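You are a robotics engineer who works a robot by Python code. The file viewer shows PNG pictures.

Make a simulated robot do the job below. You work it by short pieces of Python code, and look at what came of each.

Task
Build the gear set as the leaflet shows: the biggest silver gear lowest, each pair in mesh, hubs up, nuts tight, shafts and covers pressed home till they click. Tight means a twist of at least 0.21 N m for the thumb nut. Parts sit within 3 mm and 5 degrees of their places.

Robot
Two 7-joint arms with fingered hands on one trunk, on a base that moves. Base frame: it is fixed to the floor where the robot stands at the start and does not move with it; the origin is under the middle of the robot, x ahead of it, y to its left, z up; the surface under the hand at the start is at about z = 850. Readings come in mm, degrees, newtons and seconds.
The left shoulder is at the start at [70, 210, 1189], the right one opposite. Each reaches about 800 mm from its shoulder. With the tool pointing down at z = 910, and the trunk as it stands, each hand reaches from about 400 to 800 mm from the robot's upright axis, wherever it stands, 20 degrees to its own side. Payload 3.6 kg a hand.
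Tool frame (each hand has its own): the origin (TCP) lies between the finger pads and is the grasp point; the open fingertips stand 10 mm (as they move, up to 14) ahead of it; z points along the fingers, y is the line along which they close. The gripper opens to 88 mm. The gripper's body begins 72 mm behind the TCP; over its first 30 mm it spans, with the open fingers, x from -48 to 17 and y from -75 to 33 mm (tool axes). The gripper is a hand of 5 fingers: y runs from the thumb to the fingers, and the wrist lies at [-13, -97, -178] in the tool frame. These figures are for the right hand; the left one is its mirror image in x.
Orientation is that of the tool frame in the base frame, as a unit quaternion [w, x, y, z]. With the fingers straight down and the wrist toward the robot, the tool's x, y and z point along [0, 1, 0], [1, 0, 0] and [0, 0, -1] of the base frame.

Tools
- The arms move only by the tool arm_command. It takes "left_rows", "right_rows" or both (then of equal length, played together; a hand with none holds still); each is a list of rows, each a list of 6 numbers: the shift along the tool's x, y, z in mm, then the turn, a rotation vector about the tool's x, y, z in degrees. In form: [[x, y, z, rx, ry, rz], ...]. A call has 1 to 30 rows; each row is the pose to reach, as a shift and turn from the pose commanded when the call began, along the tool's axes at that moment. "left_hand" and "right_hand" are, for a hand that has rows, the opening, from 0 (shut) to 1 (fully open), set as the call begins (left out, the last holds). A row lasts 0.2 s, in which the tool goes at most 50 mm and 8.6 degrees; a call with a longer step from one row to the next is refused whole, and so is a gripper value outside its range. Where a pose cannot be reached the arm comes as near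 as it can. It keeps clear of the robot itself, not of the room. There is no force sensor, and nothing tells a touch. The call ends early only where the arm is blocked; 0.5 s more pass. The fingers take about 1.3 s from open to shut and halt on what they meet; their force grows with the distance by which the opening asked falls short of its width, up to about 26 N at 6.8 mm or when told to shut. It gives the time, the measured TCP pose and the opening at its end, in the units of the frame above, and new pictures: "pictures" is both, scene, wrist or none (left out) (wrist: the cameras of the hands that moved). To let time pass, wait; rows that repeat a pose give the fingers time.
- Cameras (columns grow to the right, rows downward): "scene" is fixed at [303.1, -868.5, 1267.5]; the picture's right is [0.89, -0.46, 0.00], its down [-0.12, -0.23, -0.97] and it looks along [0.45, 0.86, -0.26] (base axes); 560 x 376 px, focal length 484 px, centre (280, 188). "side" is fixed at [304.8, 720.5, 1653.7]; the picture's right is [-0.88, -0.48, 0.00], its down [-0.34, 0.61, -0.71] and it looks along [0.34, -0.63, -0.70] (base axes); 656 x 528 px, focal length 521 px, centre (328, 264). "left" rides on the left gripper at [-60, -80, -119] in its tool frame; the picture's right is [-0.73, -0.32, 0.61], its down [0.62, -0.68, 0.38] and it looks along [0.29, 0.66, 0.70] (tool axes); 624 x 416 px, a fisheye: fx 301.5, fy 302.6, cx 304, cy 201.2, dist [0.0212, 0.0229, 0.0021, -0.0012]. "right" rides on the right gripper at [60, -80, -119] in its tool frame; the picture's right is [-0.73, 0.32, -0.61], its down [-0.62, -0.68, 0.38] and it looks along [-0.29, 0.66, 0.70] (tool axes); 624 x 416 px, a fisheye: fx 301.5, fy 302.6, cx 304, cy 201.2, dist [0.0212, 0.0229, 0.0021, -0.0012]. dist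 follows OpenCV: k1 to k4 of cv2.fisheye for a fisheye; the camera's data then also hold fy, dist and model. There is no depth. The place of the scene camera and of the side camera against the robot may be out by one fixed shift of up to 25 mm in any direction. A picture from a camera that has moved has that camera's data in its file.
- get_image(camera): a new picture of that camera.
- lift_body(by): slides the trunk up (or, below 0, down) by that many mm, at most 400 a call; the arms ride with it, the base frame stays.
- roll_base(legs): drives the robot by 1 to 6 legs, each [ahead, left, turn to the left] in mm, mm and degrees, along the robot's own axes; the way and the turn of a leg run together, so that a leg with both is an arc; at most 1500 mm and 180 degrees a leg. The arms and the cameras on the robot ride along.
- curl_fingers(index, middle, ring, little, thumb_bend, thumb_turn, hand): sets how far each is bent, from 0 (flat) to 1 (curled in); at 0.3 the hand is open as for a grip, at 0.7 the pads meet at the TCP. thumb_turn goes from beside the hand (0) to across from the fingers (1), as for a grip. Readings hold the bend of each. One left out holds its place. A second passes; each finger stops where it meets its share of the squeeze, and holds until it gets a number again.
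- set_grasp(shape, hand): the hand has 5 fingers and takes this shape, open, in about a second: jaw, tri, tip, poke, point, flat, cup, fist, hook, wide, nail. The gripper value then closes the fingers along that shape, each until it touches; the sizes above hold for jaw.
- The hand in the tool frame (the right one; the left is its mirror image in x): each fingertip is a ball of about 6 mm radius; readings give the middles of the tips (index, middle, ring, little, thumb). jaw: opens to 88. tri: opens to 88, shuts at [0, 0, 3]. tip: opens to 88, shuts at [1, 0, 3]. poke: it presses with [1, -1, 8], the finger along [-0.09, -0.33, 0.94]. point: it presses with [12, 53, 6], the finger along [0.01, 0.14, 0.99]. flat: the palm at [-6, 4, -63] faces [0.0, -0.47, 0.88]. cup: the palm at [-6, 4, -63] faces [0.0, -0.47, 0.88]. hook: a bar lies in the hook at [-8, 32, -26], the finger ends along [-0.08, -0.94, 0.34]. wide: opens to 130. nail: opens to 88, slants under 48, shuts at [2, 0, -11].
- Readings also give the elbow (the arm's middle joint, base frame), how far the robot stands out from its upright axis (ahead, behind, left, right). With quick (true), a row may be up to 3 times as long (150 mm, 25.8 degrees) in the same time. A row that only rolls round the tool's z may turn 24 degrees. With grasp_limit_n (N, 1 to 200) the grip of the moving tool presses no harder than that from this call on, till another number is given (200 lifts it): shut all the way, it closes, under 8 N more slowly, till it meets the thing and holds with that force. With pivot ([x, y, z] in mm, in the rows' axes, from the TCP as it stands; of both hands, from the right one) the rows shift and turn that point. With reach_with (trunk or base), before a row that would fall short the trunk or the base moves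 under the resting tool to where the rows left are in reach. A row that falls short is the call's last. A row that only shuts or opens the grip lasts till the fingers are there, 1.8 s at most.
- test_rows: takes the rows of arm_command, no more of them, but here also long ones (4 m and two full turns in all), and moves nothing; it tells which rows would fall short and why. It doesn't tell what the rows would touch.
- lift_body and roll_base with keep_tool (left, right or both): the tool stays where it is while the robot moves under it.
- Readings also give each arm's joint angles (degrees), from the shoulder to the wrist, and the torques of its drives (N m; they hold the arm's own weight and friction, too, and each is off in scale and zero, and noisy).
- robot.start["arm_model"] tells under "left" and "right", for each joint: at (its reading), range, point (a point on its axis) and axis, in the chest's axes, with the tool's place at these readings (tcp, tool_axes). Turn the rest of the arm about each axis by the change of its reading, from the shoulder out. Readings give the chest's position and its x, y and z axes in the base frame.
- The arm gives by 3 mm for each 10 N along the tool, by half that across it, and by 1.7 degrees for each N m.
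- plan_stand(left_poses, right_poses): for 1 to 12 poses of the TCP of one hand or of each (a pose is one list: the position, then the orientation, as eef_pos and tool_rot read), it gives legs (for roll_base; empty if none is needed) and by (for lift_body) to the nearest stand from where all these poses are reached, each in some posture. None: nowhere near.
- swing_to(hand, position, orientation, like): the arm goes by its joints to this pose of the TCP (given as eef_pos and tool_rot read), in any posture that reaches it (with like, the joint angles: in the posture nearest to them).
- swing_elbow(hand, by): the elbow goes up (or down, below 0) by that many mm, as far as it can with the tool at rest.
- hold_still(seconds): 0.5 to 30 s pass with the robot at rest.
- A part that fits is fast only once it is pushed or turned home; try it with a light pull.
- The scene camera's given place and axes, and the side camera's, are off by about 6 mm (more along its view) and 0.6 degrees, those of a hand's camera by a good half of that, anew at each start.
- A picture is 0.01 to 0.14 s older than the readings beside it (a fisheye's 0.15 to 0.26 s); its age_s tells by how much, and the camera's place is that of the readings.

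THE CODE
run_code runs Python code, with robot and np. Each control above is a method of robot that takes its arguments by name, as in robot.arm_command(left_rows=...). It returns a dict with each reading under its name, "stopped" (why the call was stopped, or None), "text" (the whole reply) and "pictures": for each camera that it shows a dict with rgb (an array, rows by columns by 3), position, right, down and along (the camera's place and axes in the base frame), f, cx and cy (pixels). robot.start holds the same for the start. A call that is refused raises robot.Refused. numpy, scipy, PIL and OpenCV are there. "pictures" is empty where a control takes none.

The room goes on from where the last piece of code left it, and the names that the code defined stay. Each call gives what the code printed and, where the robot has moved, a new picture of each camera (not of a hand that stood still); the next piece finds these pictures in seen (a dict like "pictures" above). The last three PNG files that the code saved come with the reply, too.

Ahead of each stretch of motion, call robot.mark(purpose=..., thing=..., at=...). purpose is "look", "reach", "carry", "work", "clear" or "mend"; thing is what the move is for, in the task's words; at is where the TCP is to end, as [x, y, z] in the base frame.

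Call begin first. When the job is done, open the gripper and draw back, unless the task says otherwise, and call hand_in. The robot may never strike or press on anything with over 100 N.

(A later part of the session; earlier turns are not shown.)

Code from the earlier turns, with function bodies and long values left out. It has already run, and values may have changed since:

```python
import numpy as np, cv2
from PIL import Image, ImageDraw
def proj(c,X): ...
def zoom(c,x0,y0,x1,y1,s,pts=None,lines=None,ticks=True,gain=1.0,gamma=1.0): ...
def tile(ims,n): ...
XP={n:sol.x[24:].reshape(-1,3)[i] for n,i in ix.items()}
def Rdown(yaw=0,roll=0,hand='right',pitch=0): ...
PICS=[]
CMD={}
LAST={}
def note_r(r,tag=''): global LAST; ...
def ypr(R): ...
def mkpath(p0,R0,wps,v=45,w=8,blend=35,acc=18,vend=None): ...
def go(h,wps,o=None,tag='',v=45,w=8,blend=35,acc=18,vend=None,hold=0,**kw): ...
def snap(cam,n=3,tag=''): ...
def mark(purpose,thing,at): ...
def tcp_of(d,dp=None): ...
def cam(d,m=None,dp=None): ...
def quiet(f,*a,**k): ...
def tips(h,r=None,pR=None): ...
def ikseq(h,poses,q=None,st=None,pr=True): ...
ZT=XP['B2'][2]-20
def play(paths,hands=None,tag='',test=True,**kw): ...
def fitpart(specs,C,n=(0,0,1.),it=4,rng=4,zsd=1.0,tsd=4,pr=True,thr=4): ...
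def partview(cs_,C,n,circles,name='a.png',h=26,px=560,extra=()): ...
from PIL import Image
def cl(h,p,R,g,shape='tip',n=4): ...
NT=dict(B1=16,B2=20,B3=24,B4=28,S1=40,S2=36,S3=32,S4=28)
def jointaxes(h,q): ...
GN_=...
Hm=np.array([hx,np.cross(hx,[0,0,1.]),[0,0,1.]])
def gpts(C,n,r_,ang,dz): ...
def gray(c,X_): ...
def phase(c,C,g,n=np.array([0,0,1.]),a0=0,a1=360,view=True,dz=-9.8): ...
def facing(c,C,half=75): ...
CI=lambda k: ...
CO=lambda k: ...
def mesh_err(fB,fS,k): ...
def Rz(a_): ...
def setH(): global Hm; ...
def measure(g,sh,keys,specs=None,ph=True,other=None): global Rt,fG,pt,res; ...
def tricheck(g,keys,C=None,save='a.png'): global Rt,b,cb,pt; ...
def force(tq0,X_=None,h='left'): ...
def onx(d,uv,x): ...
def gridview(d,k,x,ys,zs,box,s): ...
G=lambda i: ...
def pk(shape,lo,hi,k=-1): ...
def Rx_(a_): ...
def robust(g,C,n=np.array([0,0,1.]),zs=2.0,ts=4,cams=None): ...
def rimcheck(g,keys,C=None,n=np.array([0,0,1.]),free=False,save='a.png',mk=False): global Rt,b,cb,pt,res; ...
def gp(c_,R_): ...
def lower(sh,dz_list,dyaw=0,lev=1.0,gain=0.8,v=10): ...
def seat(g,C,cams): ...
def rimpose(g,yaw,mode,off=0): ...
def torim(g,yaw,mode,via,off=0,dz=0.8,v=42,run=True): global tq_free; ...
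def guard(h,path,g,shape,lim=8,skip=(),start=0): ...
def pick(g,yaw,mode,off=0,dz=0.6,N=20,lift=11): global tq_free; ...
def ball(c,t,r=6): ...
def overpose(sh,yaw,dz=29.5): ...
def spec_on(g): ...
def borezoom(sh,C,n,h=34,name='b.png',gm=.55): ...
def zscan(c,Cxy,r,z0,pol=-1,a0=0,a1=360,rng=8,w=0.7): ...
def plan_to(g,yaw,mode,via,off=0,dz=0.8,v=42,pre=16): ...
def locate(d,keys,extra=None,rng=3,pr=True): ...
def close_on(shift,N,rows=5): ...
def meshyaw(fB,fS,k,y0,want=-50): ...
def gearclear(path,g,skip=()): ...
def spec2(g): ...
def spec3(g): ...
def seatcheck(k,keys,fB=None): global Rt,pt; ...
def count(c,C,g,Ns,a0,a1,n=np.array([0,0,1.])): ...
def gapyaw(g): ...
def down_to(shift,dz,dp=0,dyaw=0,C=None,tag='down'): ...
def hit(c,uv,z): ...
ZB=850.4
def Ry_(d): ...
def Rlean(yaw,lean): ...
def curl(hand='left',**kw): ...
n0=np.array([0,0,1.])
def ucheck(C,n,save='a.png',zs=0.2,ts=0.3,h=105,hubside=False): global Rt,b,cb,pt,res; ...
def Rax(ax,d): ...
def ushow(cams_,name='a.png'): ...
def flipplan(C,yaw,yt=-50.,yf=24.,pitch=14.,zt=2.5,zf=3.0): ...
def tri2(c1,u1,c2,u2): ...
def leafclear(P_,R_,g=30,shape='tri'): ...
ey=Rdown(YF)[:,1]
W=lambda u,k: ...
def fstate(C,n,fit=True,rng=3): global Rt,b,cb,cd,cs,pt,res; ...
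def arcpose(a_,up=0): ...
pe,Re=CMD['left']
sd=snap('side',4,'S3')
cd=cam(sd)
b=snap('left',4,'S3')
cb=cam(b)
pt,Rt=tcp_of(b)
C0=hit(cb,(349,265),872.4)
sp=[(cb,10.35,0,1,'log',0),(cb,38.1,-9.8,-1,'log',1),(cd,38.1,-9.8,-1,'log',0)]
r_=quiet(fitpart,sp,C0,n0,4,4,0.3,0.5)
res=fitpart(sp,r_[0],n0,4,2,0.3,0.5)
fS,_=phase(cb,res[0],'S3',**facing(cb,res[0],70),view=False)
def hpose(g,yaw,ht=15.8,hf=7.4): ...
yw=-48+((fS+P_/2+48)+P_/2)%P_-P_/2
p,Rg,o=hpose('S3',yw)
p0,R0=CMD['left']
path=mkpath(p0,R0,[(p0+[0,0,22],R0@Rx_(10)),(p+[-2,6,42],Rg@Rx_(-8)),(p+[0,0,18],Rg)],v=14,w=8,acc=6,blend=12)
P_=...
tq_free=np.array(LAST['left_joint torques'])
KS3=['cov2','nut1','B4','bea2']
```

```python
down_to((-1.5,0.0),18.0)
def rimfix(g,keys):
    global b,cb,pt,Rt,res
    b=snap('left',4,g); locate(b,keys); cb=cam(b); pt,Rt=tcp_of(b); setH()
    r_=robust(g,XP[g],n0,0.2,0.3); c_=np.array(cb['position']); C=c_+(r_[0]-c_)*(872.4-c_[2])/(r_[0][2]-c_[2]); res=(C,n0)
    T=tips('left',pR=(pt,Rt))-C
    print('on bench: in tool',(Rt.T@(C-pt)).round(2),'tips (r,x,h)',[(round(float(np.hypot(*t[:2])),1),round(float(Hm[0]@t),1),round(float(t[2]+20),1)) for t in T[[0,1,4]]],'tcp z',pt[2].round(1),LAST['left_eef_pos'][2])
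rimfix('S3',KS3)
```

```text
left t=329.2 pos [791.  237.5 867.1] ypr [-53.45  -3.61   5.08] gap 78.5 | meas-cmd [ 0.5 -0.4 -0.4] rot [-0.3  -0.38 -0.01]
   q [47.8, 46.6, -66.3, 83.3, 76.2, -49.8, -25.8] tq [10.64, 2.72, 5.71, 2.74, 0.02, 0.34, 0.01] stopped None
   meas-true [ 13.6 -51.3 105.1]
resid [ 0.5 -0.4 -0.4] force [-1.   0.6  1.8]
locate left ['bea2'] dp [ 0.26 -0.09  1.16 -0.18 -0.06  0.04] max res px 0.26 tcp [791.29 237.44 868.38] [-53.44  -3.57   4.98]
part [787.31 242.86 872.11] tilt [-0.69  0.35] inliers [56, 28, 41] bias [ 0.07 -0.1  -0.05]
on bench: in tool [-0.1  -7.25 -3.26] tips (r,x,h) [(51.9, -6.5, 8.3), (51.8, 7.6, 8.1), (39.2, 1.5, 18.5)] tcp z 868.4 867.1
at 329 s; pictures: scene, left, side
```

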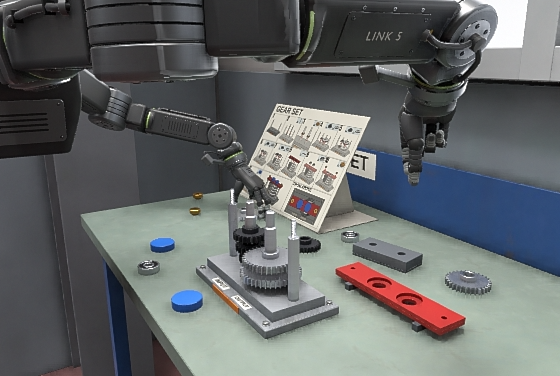

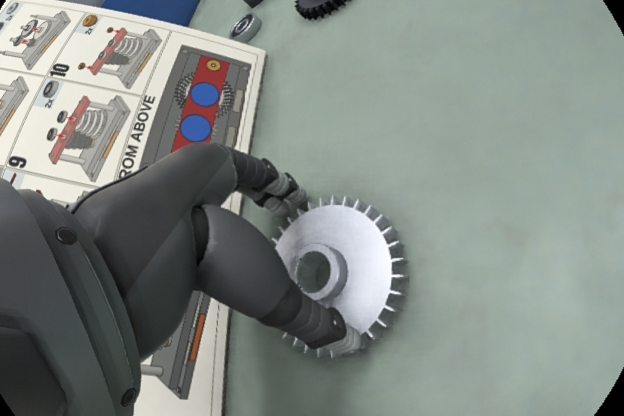

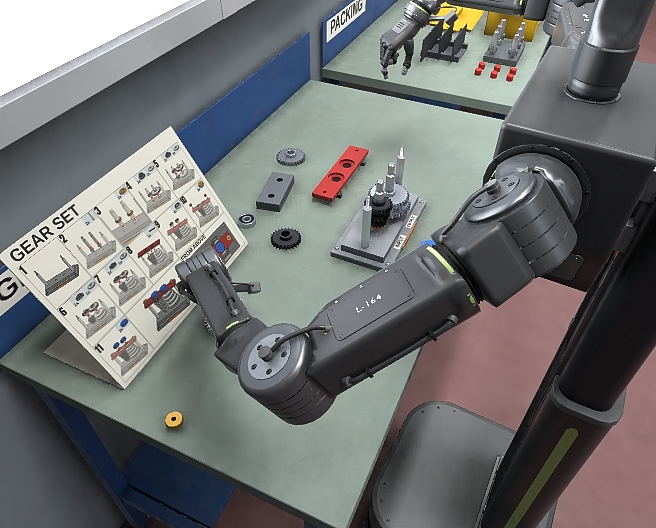

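```python
close_on((-0.4,0,-0.6),24,rows=7)
T_=np.array(LAST['left_fingertips'])
b0=snap('left',4,'S3')
if T_[0,1]-T_[4,1]<66:
    p0,R0=CMD['left']
    mark('carry',GN_['S3'],XP['tO']+[5,-5,27])
    go('left',[(p0+[0,0,14],R0)],None,'lift',v=7,acc=3)
    print(LAST['left_fingertips'])
    im=rimcheck('S3',KS3,XP['S3']+[0,0,13],free=True)
    fS,im2=phase(cb,res[0],'S3',res[1],**facing(cb,res[0],85))
def flow(d0,d1,C,n,g):
    """pixel shift of the toothed rim between two hand pictures (gear fixed in the hand: zero)"""
    A_=np.array(d0['rgb'],float).mean(2).astype('uint8'); B_=np.array(d1['rgb'],float).mean(2).astype('uint8'); out=[]
    c=cam(d1); hd=np.degrees(np.arctan2(Rt[1,1],Rt[0,1]))
    for da in(-25,-60,-100,-140):
        an=np.arange(hd+da-14,hd+da+14.1,1.); rr=NT[g]*1.25-3.125; rs=np.arange(rr-3,rr+3,.1); e=[]
        for d in(d0,d1):
            c2=dict(c); c2['rgb']=d['rgb']
            pr=np.array([np.mean(np.log(gray(c2,gpts(C,n,r,an,-9.8))+5)) for r in rs]); gr=np.gradient(pr); i=int(np.argmin(gr[8:-8]))+8; w=np.maximum(-gr[i-8:i+9],0)**2; e.append((w*rs[i-8:i+9]).sum()/w.sum())
        out.append(round(e[1]-e[0],2))
    print('rim edge shift mm (finger side .. thumb side)',out)
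flow(b0,b,res[0],res[1],'S3'); b1=b
```

```text
left t=331.9 pos [790.9 237.6 867.6] ypr [-53.34  -3.65   5.19] gap 47.2 | meas-cmd [ 0.8 -0.1  0.7] rot [-0.19 -0.35  0.1 ]
   q [47.9, 46.5, -66.3, 83.3, 76.0, -49.9, -25.6] tq [8.29, 3.13, 4.37, 2.64, 0.14, -0.07, -0.04] stopped None
   meas-true [ 13.8 -51.  106.2]
47.2 [[-8.0, 35.3, 4.2], [8.9, 36.0, 2.8], [19.5, -6.6, -49.7], [30.3, -6.0, -55.4], [0.1, -27.7, 1.7]] force [0.7 0.6 4.6]
left t=333.4 pos [790.4 237.3 880.6] ypr [-53.56  -3.6    5.09] gap 43.6 | meas-cmd [ 0.3 -0.4 -0.3] rot [-0.3  -0.38 -0.12]
   q [48.6, 47.6, -65.8, 85.4, 76.1, -51.1, -24.5] tq [13.77, 3.56, 7.58, 3.55, 0.32, 0.44, 0.07] stopped None
   meas-true [ 12.7 -50.7 105.3]
[[-8.5, 33.3, 4.4], [8.1, 35.7, 2.3], [20.6, -4.9, -54.7], [31.0, -5.6, -59.4], [-0.8, -25.3, 2.3]]
locate left ['bea2'] dp [ 0.25  0.25 -0.09  0.02  0.01  0.07] max res px 0.13 tcp [791.13 237.45 880.49] [-53.47  -3.62   5.12]
part [787.49 241.32 882.65] tilt [ 1.26 -2.37] inliers [40, 14, 7, 48] bias [-0.07  0.01 -0.76  0.52]
in tool [-0.62 -5.47 -1.56] n [-0.4  2.7] | tips (r,x,h over bottom) [(38.7, -7.9, 11.6), (41.4, 8.7, 13.5), (22.0, 21.1, 72.9), (32.1, 31.5, 77.6), (20.1, -0.2, 17.4)] gap 43.6 vis-cmd [ 1.  -0.2 -0.4]
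S3 phase 6.36 pitch 10.91 score 2.35
rim edge shift mm (finger side .. thumb side) [np.float64(-0.14), np.float64(0.91), np.float64(0.67), np.float64(-0.47)]
at 333 s; pictures: scene, left, side, a.png
```

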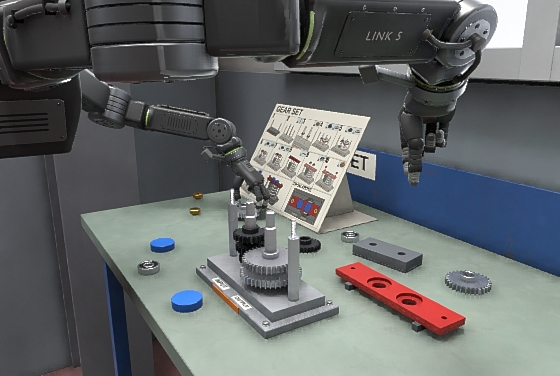

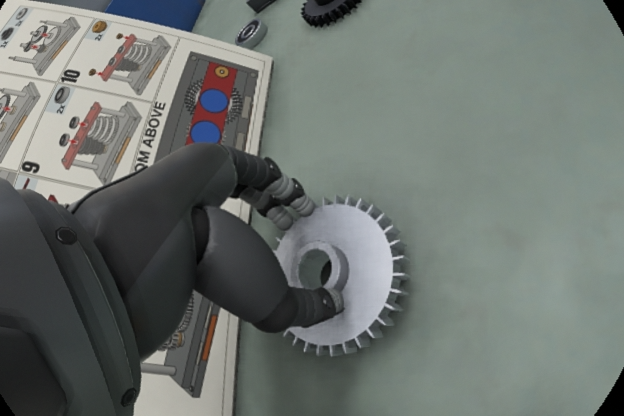

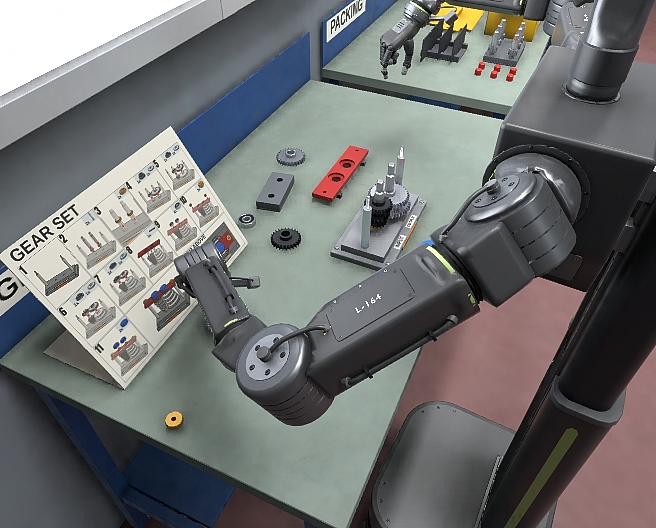

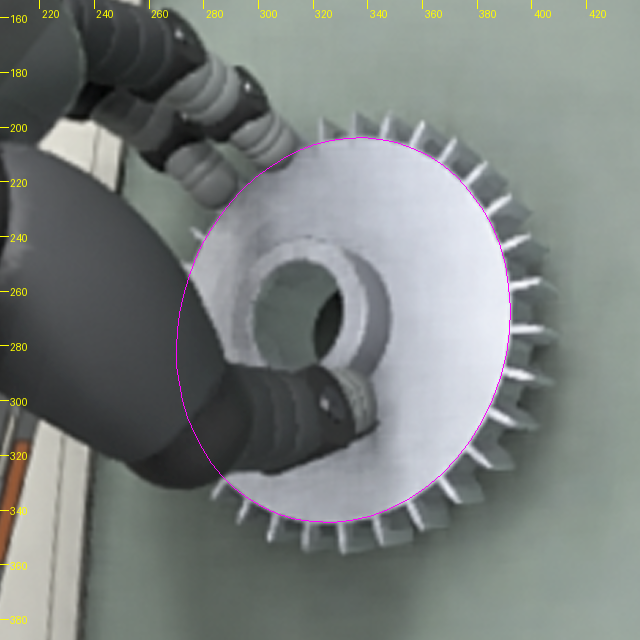

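```python
import time
time.sleep(1.0)
im=rimcheck('S3',KS3,res[0],res[1],free=True,save=None)
flow(b1,b,res[0],res[1],'S3')
sc=snap('scene',4,'S3'); cs=cam(sc)
u=proj(cs,res[0]); T=tips('left',pR=(pt,Rt))
i2=zoom(cs,int(u[0])-24,int(u[1])-24,int(u[0])+24,int(u[1])+24,13.3,gamma=.7,ticks=False)
def crop(d): return Image.fromarray((255*(np.array(d['rgb'],float)[170:260,250:340]/255)**.7).astype('uint8')).resize((640,640),Image.LANCZOS)
tile([crop(b0),crop(b),i2],3).save('a.png')
olds=[d for d in PICS if d.get('cam')=='left' and d.get('tag') in('S2','S3','S1')]
print([(d['tag'],d['r']['time'],d['r']['left_finger_gap']) for d in olds])
```

```text
locate left ['bea2'] dp [ 0.25  0.26 -0.09  0.02  0.01  0.08] max res px 0.13 tcp [791.13 237.46 880.49] [-53.47  -3.62   5.12]
part [787.65 241.31 882.38] tilt [ 1.33 -2.35] inliers [39, 16, 6, 48] bias [-0.05  0.03 -0.58  0.66]
in tool [-0.5  -5.34 -1.32] n [-0.3  2.7] | tips (r,x,h over bottom) [(38.6, -8.0, 11.9), (41.3, 8.6, 13.8), (21.9, 21.0, 73.2), (32.0, 31.4, 77.9), (20.2, -0.3, 17.6)] gap 43.6 vis-cmd [ 1.  -0.2 -0.4]
rim edge shift mm (finger side .. thumb side) [np.float64(0.0), np.float64(0.0), np.float64(-0.0), np.float64(-0.0)]
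[('S1', 160.9, 39.9), ('S1', 162.2, 24.0), ('S1', 164.1, 0.0), ('S1', 164.1, 0.0), ('S1', 168.2, 37.6), ('S1', 168.2, 37.6), ('S1', 169.5, 23.6), ('S1', 170.4, 20.8), ('S1', 171.5, 21.4), ('S1', 172.2, 21.6), ('S1', 174.2, 21.6), ('S1', 177.7, 21.6), ('S1', 181.7, 0.3), ('S1', 185.8, 41.5), ('S1', 186.5, 41.3), ('S1', 186.5, 41.3), ('S1', 188.0, 20.3), ('S1', 188.0, 20.3), ('S1', 189.5, 2.6), ('S1', 189.5, 2.6), ('S1', 192.3, 111.1), ('S1', 194.7, 130.0), ('S1', 195.3, 130.0), ('S1', 198.7, 108.8), ('S1', 200.0, 90.1), ('S1', 201.5, 114.3), ('S1', 203.0, 88.1), ('S1', 205.7, 52.0), ('S1', 207.1, 51.5), ('S1', 210.8, 51.0), ('S1', 212.6, 51.0), ('S2', 241.1, 79.9), ('S2', 242.2, 79.9), ('S2', 242.2, 79.9), ('S2', 244.0, 61.0), ('S2', 245.7, 49.0), ('S2', 252.0, 48.8), ('S2', 253.9, 48.8), ('S2', 255.6, 48.1), ('S3', 284.6, 79.3), ('S3', 285.6, 79.3), ('S3', 290.5, 46.1), ('S3', 296.6, 0.0), ('S3', 325.7, 40.9), ('S3', 328.1, 78.5), ('S3', 329.2, 78.5), ('S3', 331.9, 47.2), ('S3', 333.4, 43.6), ('S3', 333.4, 43.6)]
at 333 s; pictures: a.png
```

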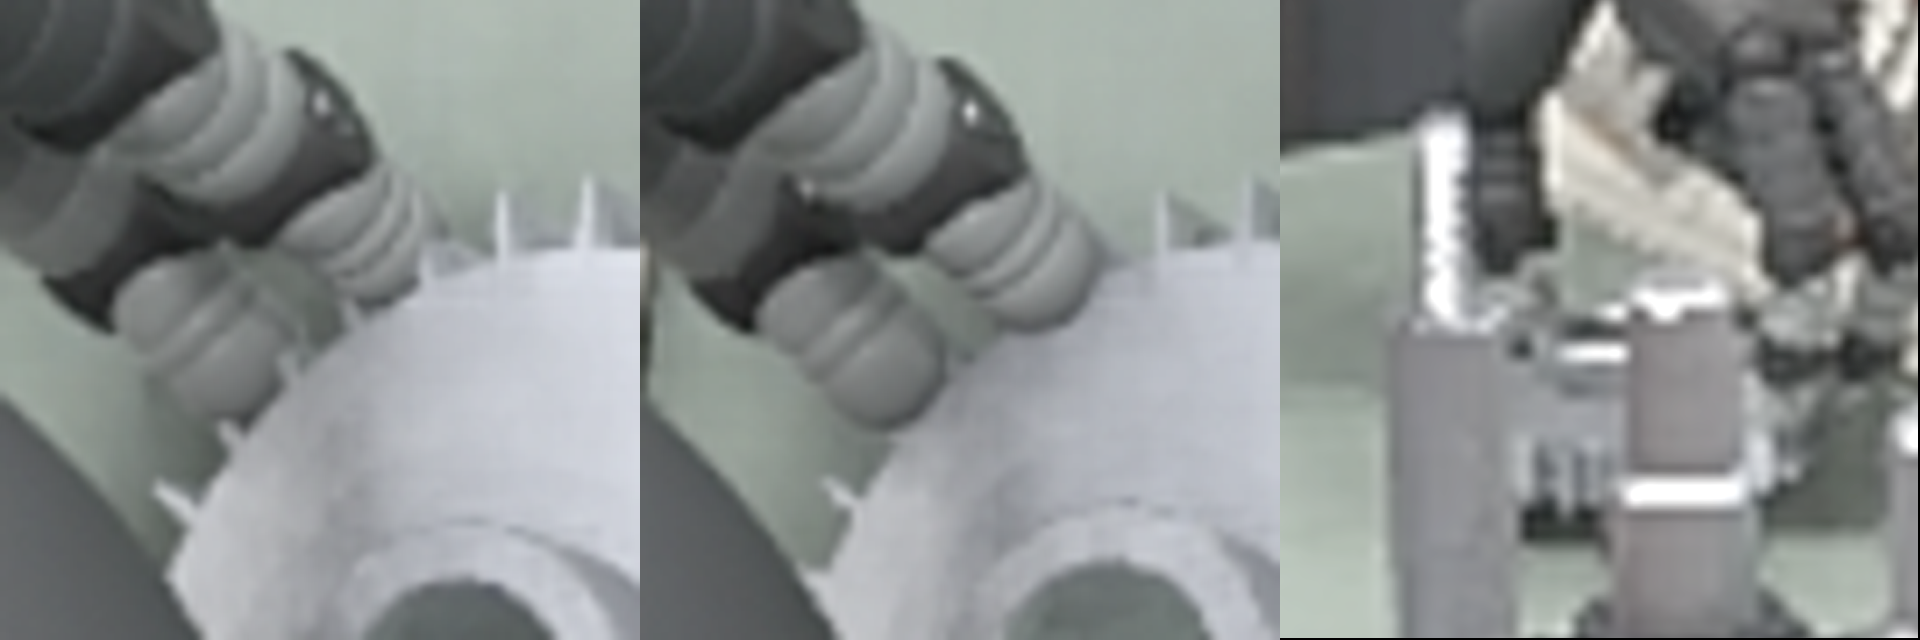

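```python
def crop(d):
    im=Image.fromarray((255*(np.array(d['rgb'],float)[160:260,240:340]/255)**.7).astype('uint8')).resize((480,480),Image.LANCZOS)
    ImageDraw.Draw(im).text((4,4),'%s %.1f gap %.1f'%(d['tag'],d['r']['time'],d['r']['left_finger_gap']),fill=(255,255,0)); return im
sel=[]
for t in(205.7,207.1,212.6,244.0,245.7,255.6,285.6,290.5,329.2,331.9,333.4):
    d=[d for d in olds if abs(d['r']['time']-t)<.01][-1]; sel.append(d)
    print(d['tag'],t,np.array(d['r']['left_fingertips'])[[0,1,4]].tolist(),d['r']['left_eef_pos'],d['r']['left_bend'])
tile([crop(d) for d in sel],4).save('a.png')
def crop2(d):
    im=Image.fromarray((255*(np.array(d['rgb'],float)[235:335,265:365]/255)**.7).astype('uint8')).resize((480,480),Image.LANCZOS)
    ImageDraw.Draw(im).text((4,4),'%s %.1f'%(d['tag'],d['r']['time']),fill=(255,255,0)); return im
tile([crop2(sel[i]) for i in(1,2,4,5,7,9,10)],4).save('b.png')
```

```text
S1 205.7 [[-4.1, 39.8, 3.8], [9.5, 44.2, 2.8], [-0.9, -28.2, 3.1]] [728.0, 27.2, 866.4] [0.39, 0.36, 0.37, 0.42, 0.55, 0.99]
S1 207.1 [[-7.0, 40.4, 3.2], [8.4, 44.3, 3.2], [-0.9, -28.2, 3.1]] [728.7, 27.4, 877.8] [0.39, 0.36, 0.37, 0.42, 0.55, 0.99]
S1 212.6 [[-4.5, 39.9, 4.4], [9.8, 45.1, 3.9], [0.5, -28.0, 3.0]] [647.8, -201.8, 992.6] [0.39, 0.36, 0.36, 0.42, 0.59, 1.0]
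S2 244.0 [[-7.2, 39.8, 3.4], [7.0, 42.1, 3.5], [0.5, -28.4, 2.8]] [547.6, 267.8, 868.0] [0.38, 0.37, 0.96, 0.97, 0.47, 0.99]
S2 245.7 [[-8.2, 38.8, 4.0], [8.0, 40.7, 2.7], [-0.4, -25.8, 2.9]] [546.8, 267.5, 882.6] [0.4, 0.39, 1.0, 1.0, 0.6, 1.0]
S2 255.6 [[-8.2, 38.8, 4.0], [8.0, 40.7, 2.7], [-0.2, -26.2, 1.9]] [648.3, -198.0, 968.8] [0.4, 0.39, 1.0, 1.0, 0.55, 1.0]
S3 285.6 [[-7.0, 45.7, 3.4], [7.0, 45.1, 2.1], [-0.8, -46.1, 3.0]] [778.0, 362.7, 868.4] [0.34, 0.34, 0.95, 0.96, 0.33, 0.98]
S3 290.5 [[-7.7, 35.9, 4.1], [8.1, 37.1, 2.9], [0.6, -25.7, 2.3]] [778.0, 361.9, 882.3] [0.42, 0.42, 1.0, 1.0, 0.56, 1.0]
S3 329.2 [[-6.6, 45.2, 2.9], [7.5, 45.0, 3.1], [1.4, -46.0, 2.4]] [791.0, 237.5, 867.1] [0.34, 0.34, 0.95, 0.96, 0.33, 0.98]
S3 331.9 [[-8.0, 35.3, 4.2], [8.9, 36.0, 2.8], [0.1, -27.7, 1.7]] [790.9, 237.6, 867.6] [0.43, 0.43, 0.98, 0.99, 0.58, 1.0]
S3 333.4 [[-8.5, 33.3, 4.4], [8.1, 35.7, 2.3], [-0.8, -25.3, 2.3]] [790.4, 237.3, 880.6] [0.45, 0.43, 1.0, 1.0, 0.58, 1.0]
at 333 s; pictures: a.png, b.png
```

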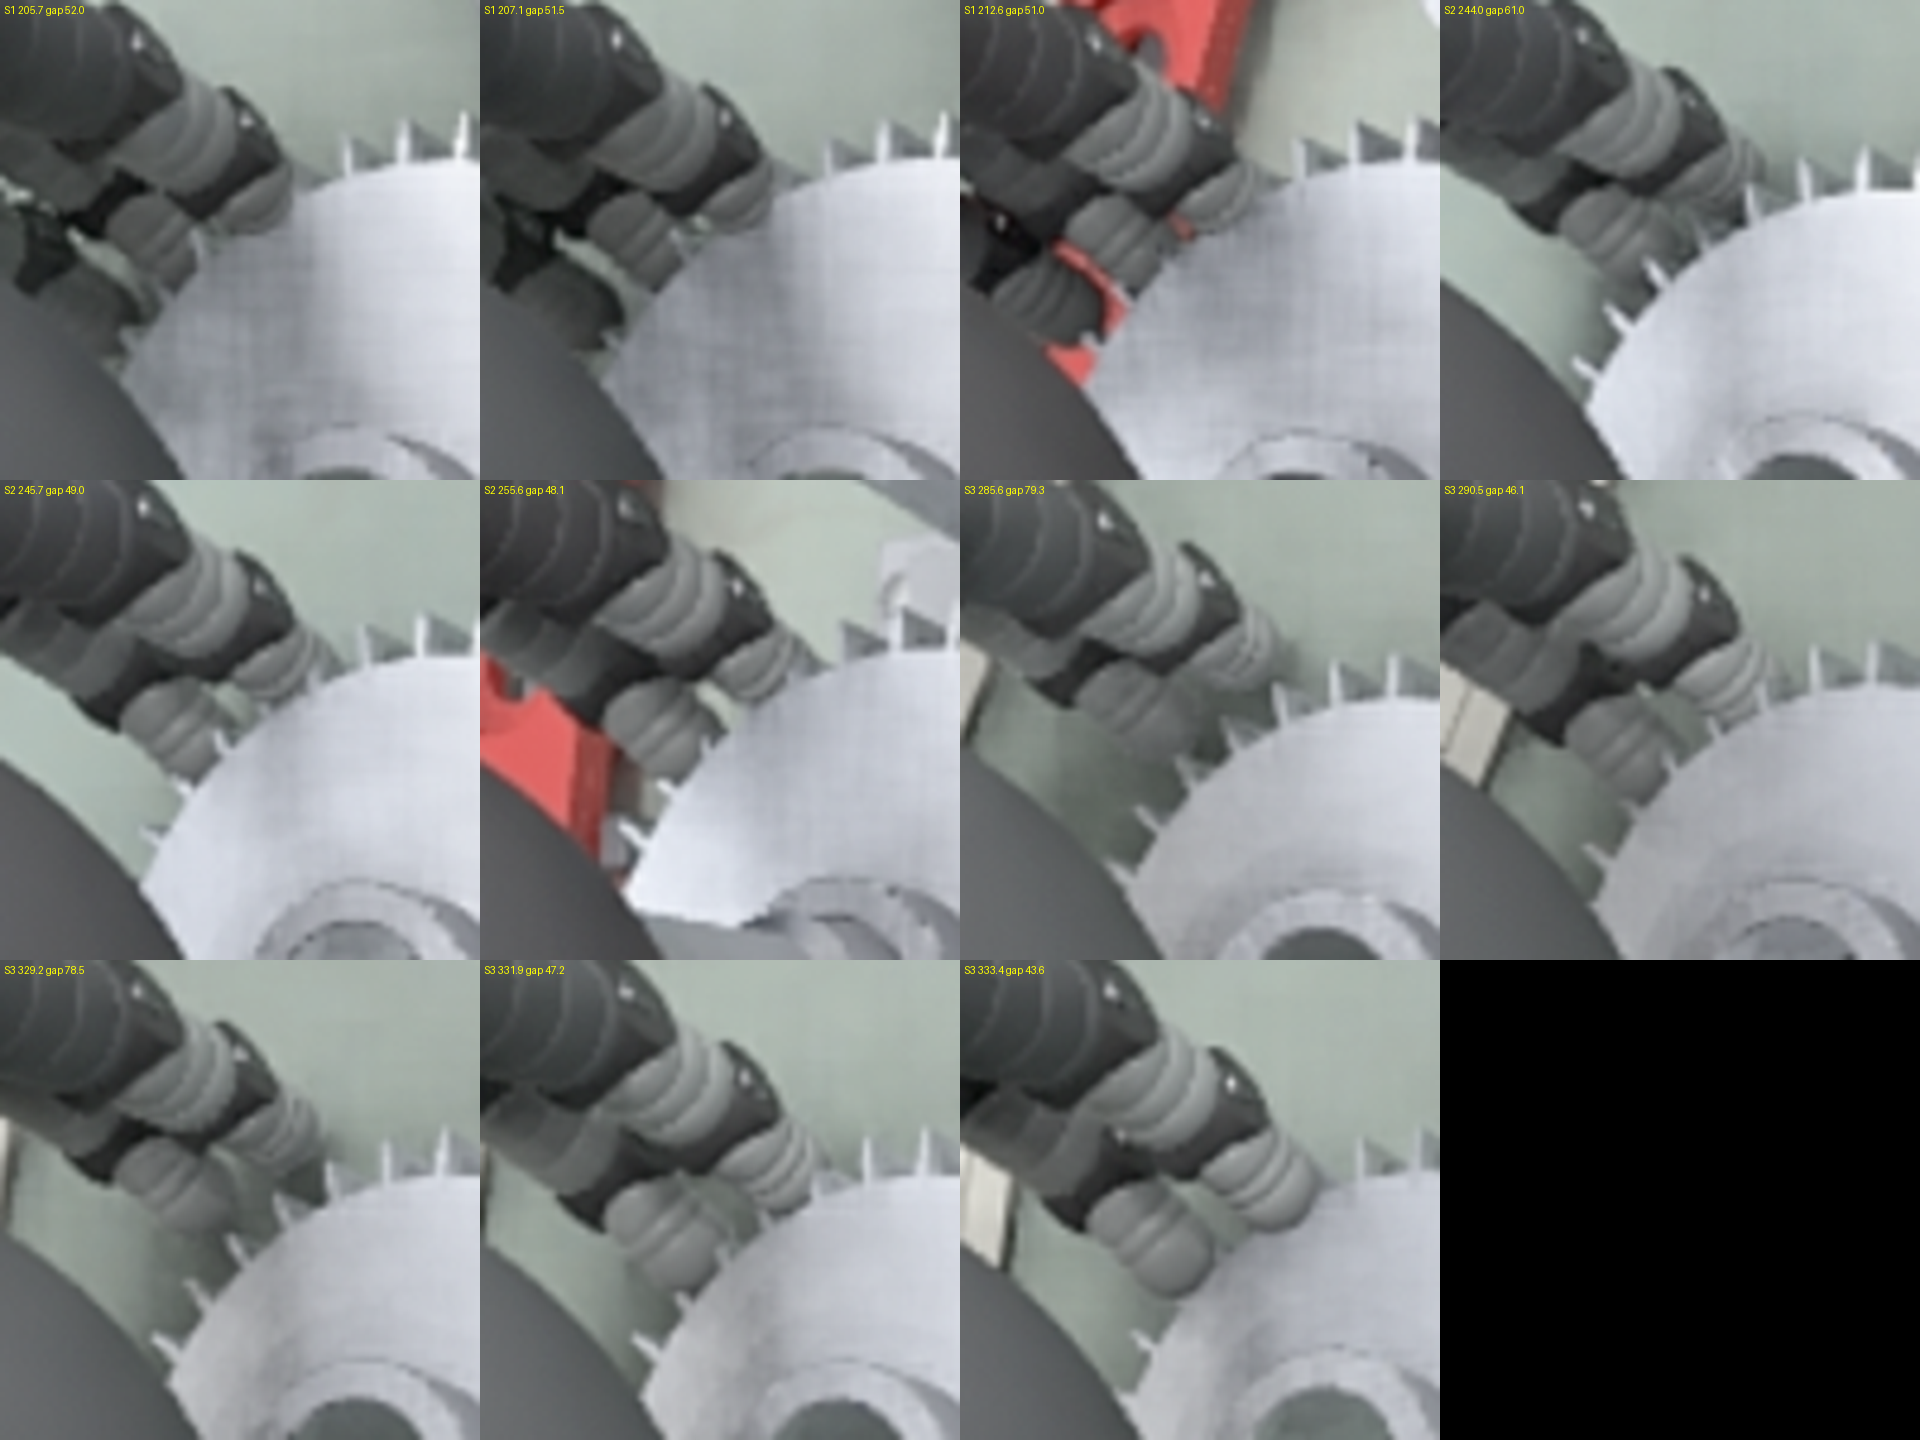

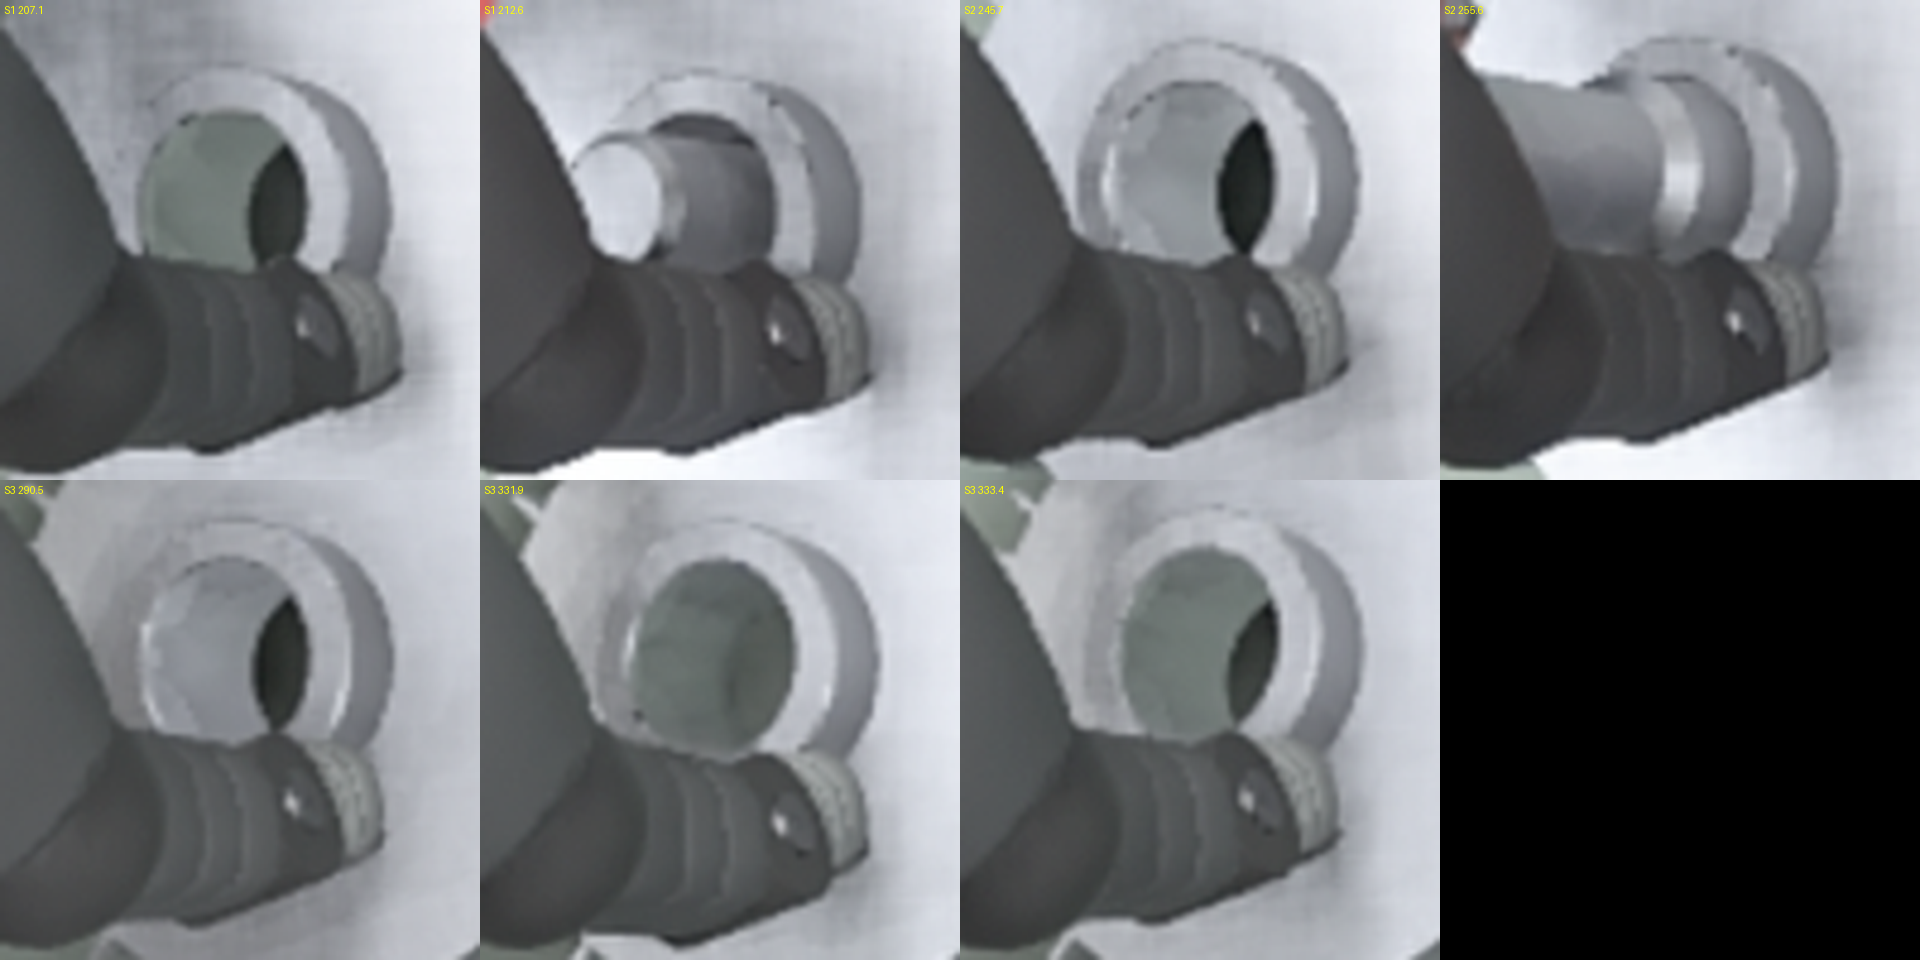

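```python
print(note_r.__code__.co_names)
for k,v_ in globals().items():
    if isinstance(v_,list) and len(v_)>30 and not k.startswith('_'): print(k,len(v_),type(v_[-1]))
d=[d for d in olds if abs(d['r']['time']-296.6)<.01][-1]; print({k:v_ for k,v_ in d['r'].items() if not k.startswith('right')})
print(LAST['text'])
```

```text
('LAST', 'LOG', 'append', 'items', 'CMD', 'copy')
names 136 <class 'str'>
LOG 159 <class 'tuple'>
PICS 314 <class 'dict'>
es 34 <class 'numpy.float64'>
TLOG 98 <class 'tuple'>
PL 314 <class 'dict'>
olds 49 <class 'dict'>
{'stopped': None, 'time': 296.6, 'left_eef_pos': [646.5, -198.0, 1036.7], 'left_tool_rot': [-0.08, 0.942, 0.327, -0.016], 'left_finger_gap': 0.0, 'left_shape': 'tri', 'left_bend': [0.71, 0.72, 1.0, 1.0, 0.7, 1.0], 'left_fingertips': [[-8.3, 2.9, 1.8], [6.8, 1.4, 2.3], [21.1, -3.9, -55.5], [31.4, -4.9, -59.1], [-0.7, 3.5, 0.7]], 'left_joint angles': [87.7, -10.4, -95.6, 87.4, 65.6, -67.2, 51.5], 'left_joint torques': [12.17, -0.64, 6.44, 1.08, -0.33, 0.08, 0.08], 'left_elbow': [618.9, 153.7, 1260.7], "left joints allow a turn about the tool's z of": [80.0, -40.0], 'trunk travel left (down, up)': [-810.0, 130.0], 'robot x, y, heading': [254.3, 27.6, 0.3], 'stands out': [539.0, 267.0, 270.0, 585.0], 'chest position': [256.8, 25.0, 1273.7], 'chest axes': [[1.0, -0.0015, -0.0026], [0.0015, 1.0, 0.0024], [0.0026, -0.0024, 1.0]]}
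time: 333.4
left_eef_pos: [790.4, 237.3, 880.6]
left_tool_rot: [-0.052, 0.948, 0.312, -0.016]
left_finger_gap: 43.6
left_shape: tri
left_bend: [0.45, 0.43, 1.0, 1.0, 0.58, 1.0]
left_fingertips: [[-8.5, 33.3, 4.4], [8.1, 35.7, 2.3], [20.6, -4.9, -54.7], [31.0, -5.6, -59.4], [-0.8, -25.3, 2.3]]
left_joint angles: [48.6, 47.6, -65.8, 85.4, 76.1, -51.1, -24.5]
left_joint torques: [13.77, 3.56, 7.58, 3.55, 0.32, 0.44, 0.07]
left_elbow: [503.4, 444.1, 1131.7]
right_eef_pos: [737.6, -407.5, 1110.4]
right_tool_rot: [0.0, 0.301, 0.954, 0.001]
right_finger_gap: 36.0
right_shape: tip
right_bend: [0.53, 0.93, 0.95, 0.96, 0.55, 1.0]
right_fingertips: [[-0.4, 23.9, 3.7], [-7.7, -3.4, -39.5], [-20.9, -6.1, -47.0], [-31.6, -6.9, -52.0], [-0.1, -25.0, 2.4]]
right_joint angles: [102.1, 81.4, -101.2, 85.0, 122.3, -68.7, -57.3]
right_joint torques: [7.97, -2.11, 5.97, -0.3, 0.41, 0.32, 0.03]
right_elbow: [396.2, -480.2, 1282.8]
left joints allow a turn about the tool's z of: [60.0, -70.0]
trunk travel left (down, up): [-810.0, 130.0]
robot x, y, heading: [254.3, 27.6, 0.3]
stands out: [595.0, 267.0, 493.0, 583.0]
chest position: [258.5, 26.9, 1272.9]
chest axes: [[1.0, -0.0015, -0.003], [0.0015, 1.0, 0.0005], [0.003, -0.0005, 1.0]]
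at 333 s; pictures: none, as the robot has not moved
```

```python
p0,R0=CMD['left']
mark('mend',GN_['S3'],p0-[0,0,14])
go('left',[(p0+[0,0,-12.5],R0)],None,'set down',v=8,acc=4)
p0,R0=CMD['left']; R1=R0@Rx_(4.2)
play({'left':[(p0,R0),(p0,R0),(p0,R0),(p0+[0,0,-0.7],R0@Rx_(2.1)),(p0+[0,0,-1.4],R1)]},{'left':0.90},'open, pitch')
print(force(tq_free),LAST['left_fingertips'])
rimfix('S3',KS3); gapyaw('S3')
```

```text
left t=334.4 pos [791.  237.5 872.1] ypr [-53.44  -3.35   5.05] gap 43.3 | meas-cmd [ 0.9 -0.2  3.7] rot [-0.34 -0.63 -0.02]
   q [47.7, 46.8, -65.8, 83.7, 76.2, -49.9, -25.8] tq [10.12, 2.46, 5.55, 2.56, 0.03, 0.21, 0.0] stopped None
   meas-true [ 13.8 -51.  109.2]
left t=337.2 pos [790.7 237.1 868. ] ypr [-53.47  -6.11   8.71] gap 77.7 | meas-cmd [ 0.6 -0.6  1. ] rot [-0.04 -0.35 -0.06]
   q [49.7, 44.8, -67.5, 82.3, 73.5, -54.2, -23.0] tq [10.69, 2.46, 4.66, 2.23, -0.02, -0.17, 0.05] stopped None
   meas-true [ 13.6 -51.5 106.5]
[ 0.8 -0.3  1.9] [[-7.1, 46.0, 3.2], [7.3, 46.6, 3.3], [20.5, -5.8, -47.2], [30.7, -6.8, -52.1], [0.1, -46.5, 2.2]]
locate left ['bea2'] dp [ 0.53  0.    2.06 -0.25 -0.07  0.09] max res px 0.4 tcp [791.35 236.87 870.02] [-53.37  -6.04   8.43]
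part [787.68 241.95 872.49] tilt [0.02 0.42] inliers [56, 35, 40] bias [-0.02  0.06  0.79]
on bench: in tool [ 0.13 -6.56 -1.22] tips (r,x,h) [(51.4, -7.1, 6.2), (52.0, 7.3, 6.0), (39.9, -0.1, 23.8)] tcp z 870.0 868.0
S3 phase 6.55 pitch 10.91 score 1.89
hand dir -53.5 turn -0.0
at 337 s; pictures: scene, left, side
```

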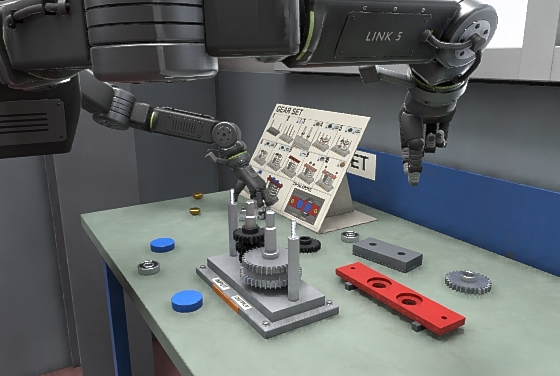

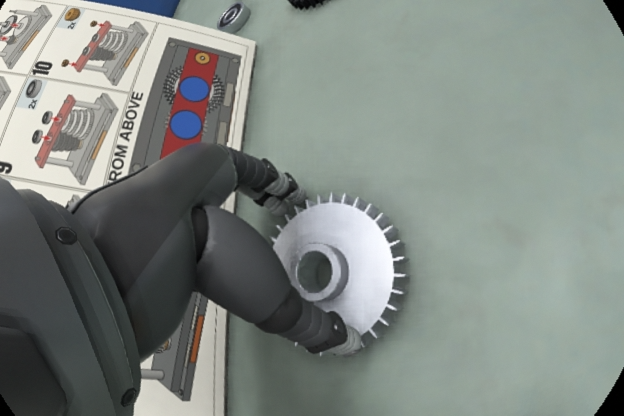

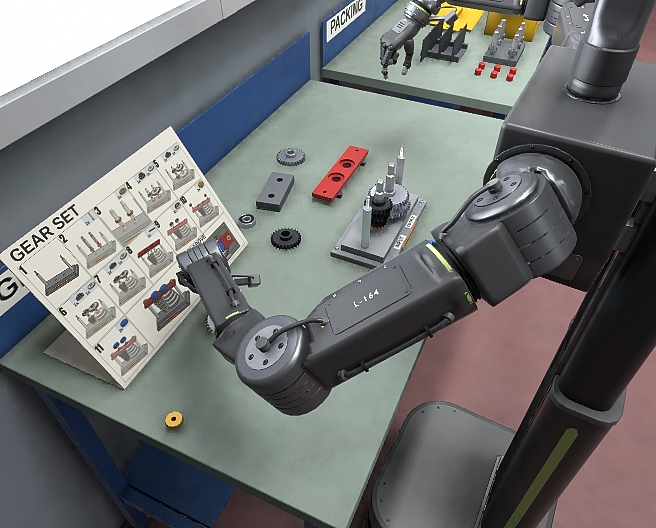

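```python
p0,R0=CMD['left']
play({'left':[(p0+[0,0,-d],R0) for d in(0.7,1.5,2.2,2.2,2.2,2.2,2.2)]},{'left':0.0},'close',grasp_limit_n=24)
print(force(tq_free),LAST['left_fingertips'],LAST['left_bend'])
b0=snap('left',4,'S3')
im=rimcheck('S3',KS3,XP['S3'],free=True,save=None)
tile([crop(b),crop2(b)],2).save('a.png')
```

```text
left t=340.1 pos [791.4 237.4 866.8] ypr [-53.36  -5.91   8.41] gap 46.0 | meas-cmd [ 1.3 -0.3  2. ] rot [-0.33 -0.57  0.04]
   q [49.5, 44.7, -67.4, 82.0, 73.6, -53.8, -23.4] tq [9.87, 1.52, 4.63, 2.22, 0.07, 0.07, -0.01] stopped None
   meas-true [ 14.4 -51.3 107.5]
[-0.4  1.3  4.2] [[-7.8, 35.4, 3.7], [8.0, 36.0, 3.1], [20.9, -4.6, -54.1], [30.2, -4.9, -59.1], [-0.3, -25.9, 3.0]] [0.42, 0.43, 1.0, 1.0, 0.58, 1.0]
locate left ['bea2'] dp [ 0.12 -0.03  0.28 -0.05 -0.03  0.02] max res px 0.1 tcp [791.34 236.78 867.06] [-53.34  -5.89   8.4 ]
part [786.86 241.59 870.57] tilt [-0.36  0.24] inliers [57, 24, 6, 43] bias [ 0.    0.03 -0.09  1.06]
in tool [-0.7  -7.05 -2.29] n [-0.1 -0.4] | tips (r,x,h over bottom) [(41.3, -7.0, 6.2), (42.3, 8.8, 6.7), (24.3, 21.4, 70.5), (33.0, 30.6, 75.5), (19.5, 0.4, 18.3)] gap 46.0 vis-cmd [ 1.2 -0.9  2.2]
at 340 s; pictures: scene, left, side, a.png
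```

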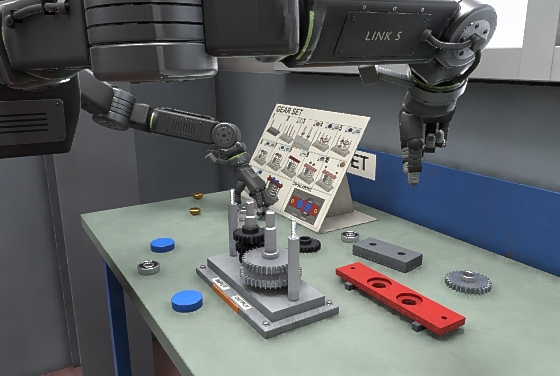

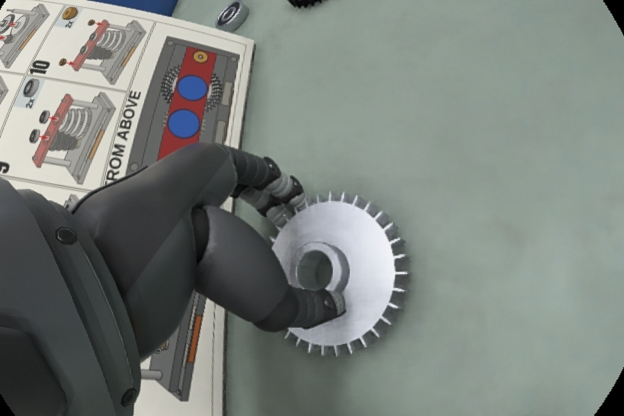

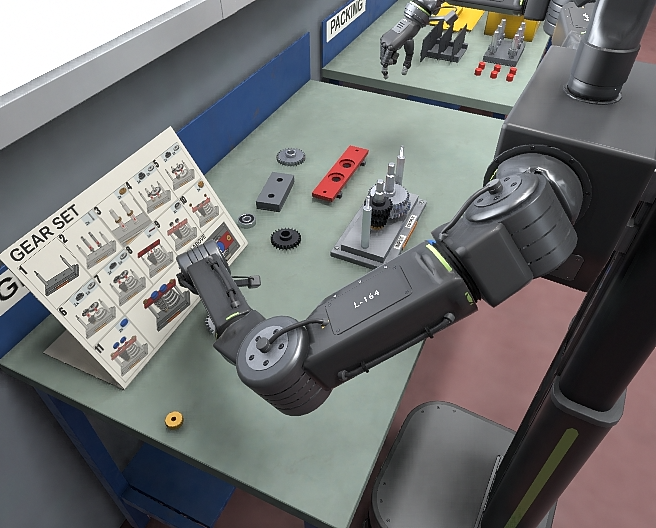

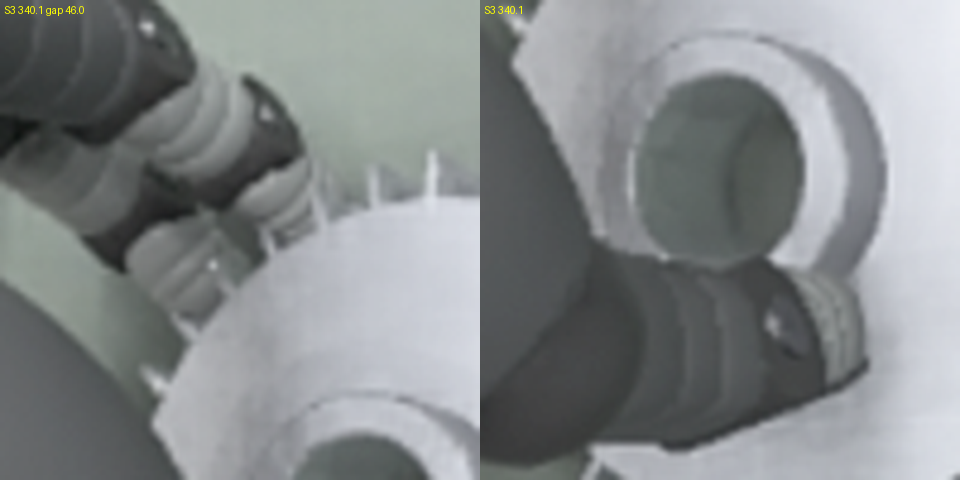

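```python
p0,R0=CMD['left']
mark('carry',GN_['S3'],XP['tO']+[5,-5,27])
go('left',[(p0+[0,0,17],R0)],None,'lift',v=7,acc=3)
print(LAST['left_fingertips'])
im=rimcheck('S3',KS3,XP['S3']+[0,0,14],free=True,save=None); b1=b; G1=Rt.T@(res[0]-pt); N1=Rt.T@res[1]
flow(b0,b1,res[0],res[1],'S3')
tile([crop(b0),crop(b1),crop2(b0),crop2(b1)],4).save('a.png')
```

```text
left t=341.4 pos [792.  236.8 881.4] ypr [-53.45  -6.38   8.75] gap 46.1 | meas-cmd [ 1.9 -0.9 -0.4] rot [ 0.   -0.09 -0.01]
   q [50.6, 45.7, -66.9, 84.2, 73.6, -55.8, -21.9] tq [13.94, 3.25, 7.4, 3.73, 0.23, 0.35, 0.08] stopped None
   meas-true [ 14.3 -51.1 105.2]
[[-7.8, 35.4, 3.7], [8.0, 36.0, 3.1], [21.3, -3.8, -53.7], [30.2, -4.9, -59.1], [-0.3, -25.9, 3.0]]
locate left ['bea2'] dp [-0.02  0.   -0.03  0.    0.   -0.  ] max res px 0.01 tcp [791.74 236.86 881.16] [-53.4   -6.22   8.73]
part [786.05 241.18 886.68] tilt [ 0.5  -0.32] inliers [50, 15, 4, 50] bias [-0.08  0.07 -0.02  0.04]
in tool [-1.98 -7.77 -4.15] n [0.2 0.6] | tips (r,x,h over bottom) [(41.4, -5.8, 4.6), (42.8, 10.0, 5.2), (26.6, 23.1, 68.2), (34.6, 32.0, 73.8), (19.2, 1.7, 16.2)] gap 46.1 vis-cmd [ 1.6 -0.8 -0.7]
rim edge shift mm (finger side .. thumb side) [np.float64(0.19), np.float64(0.5), np.float64(0.37), np.float64(0.05)]
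at 341 s; pictures: scene, left, side, a.png
```

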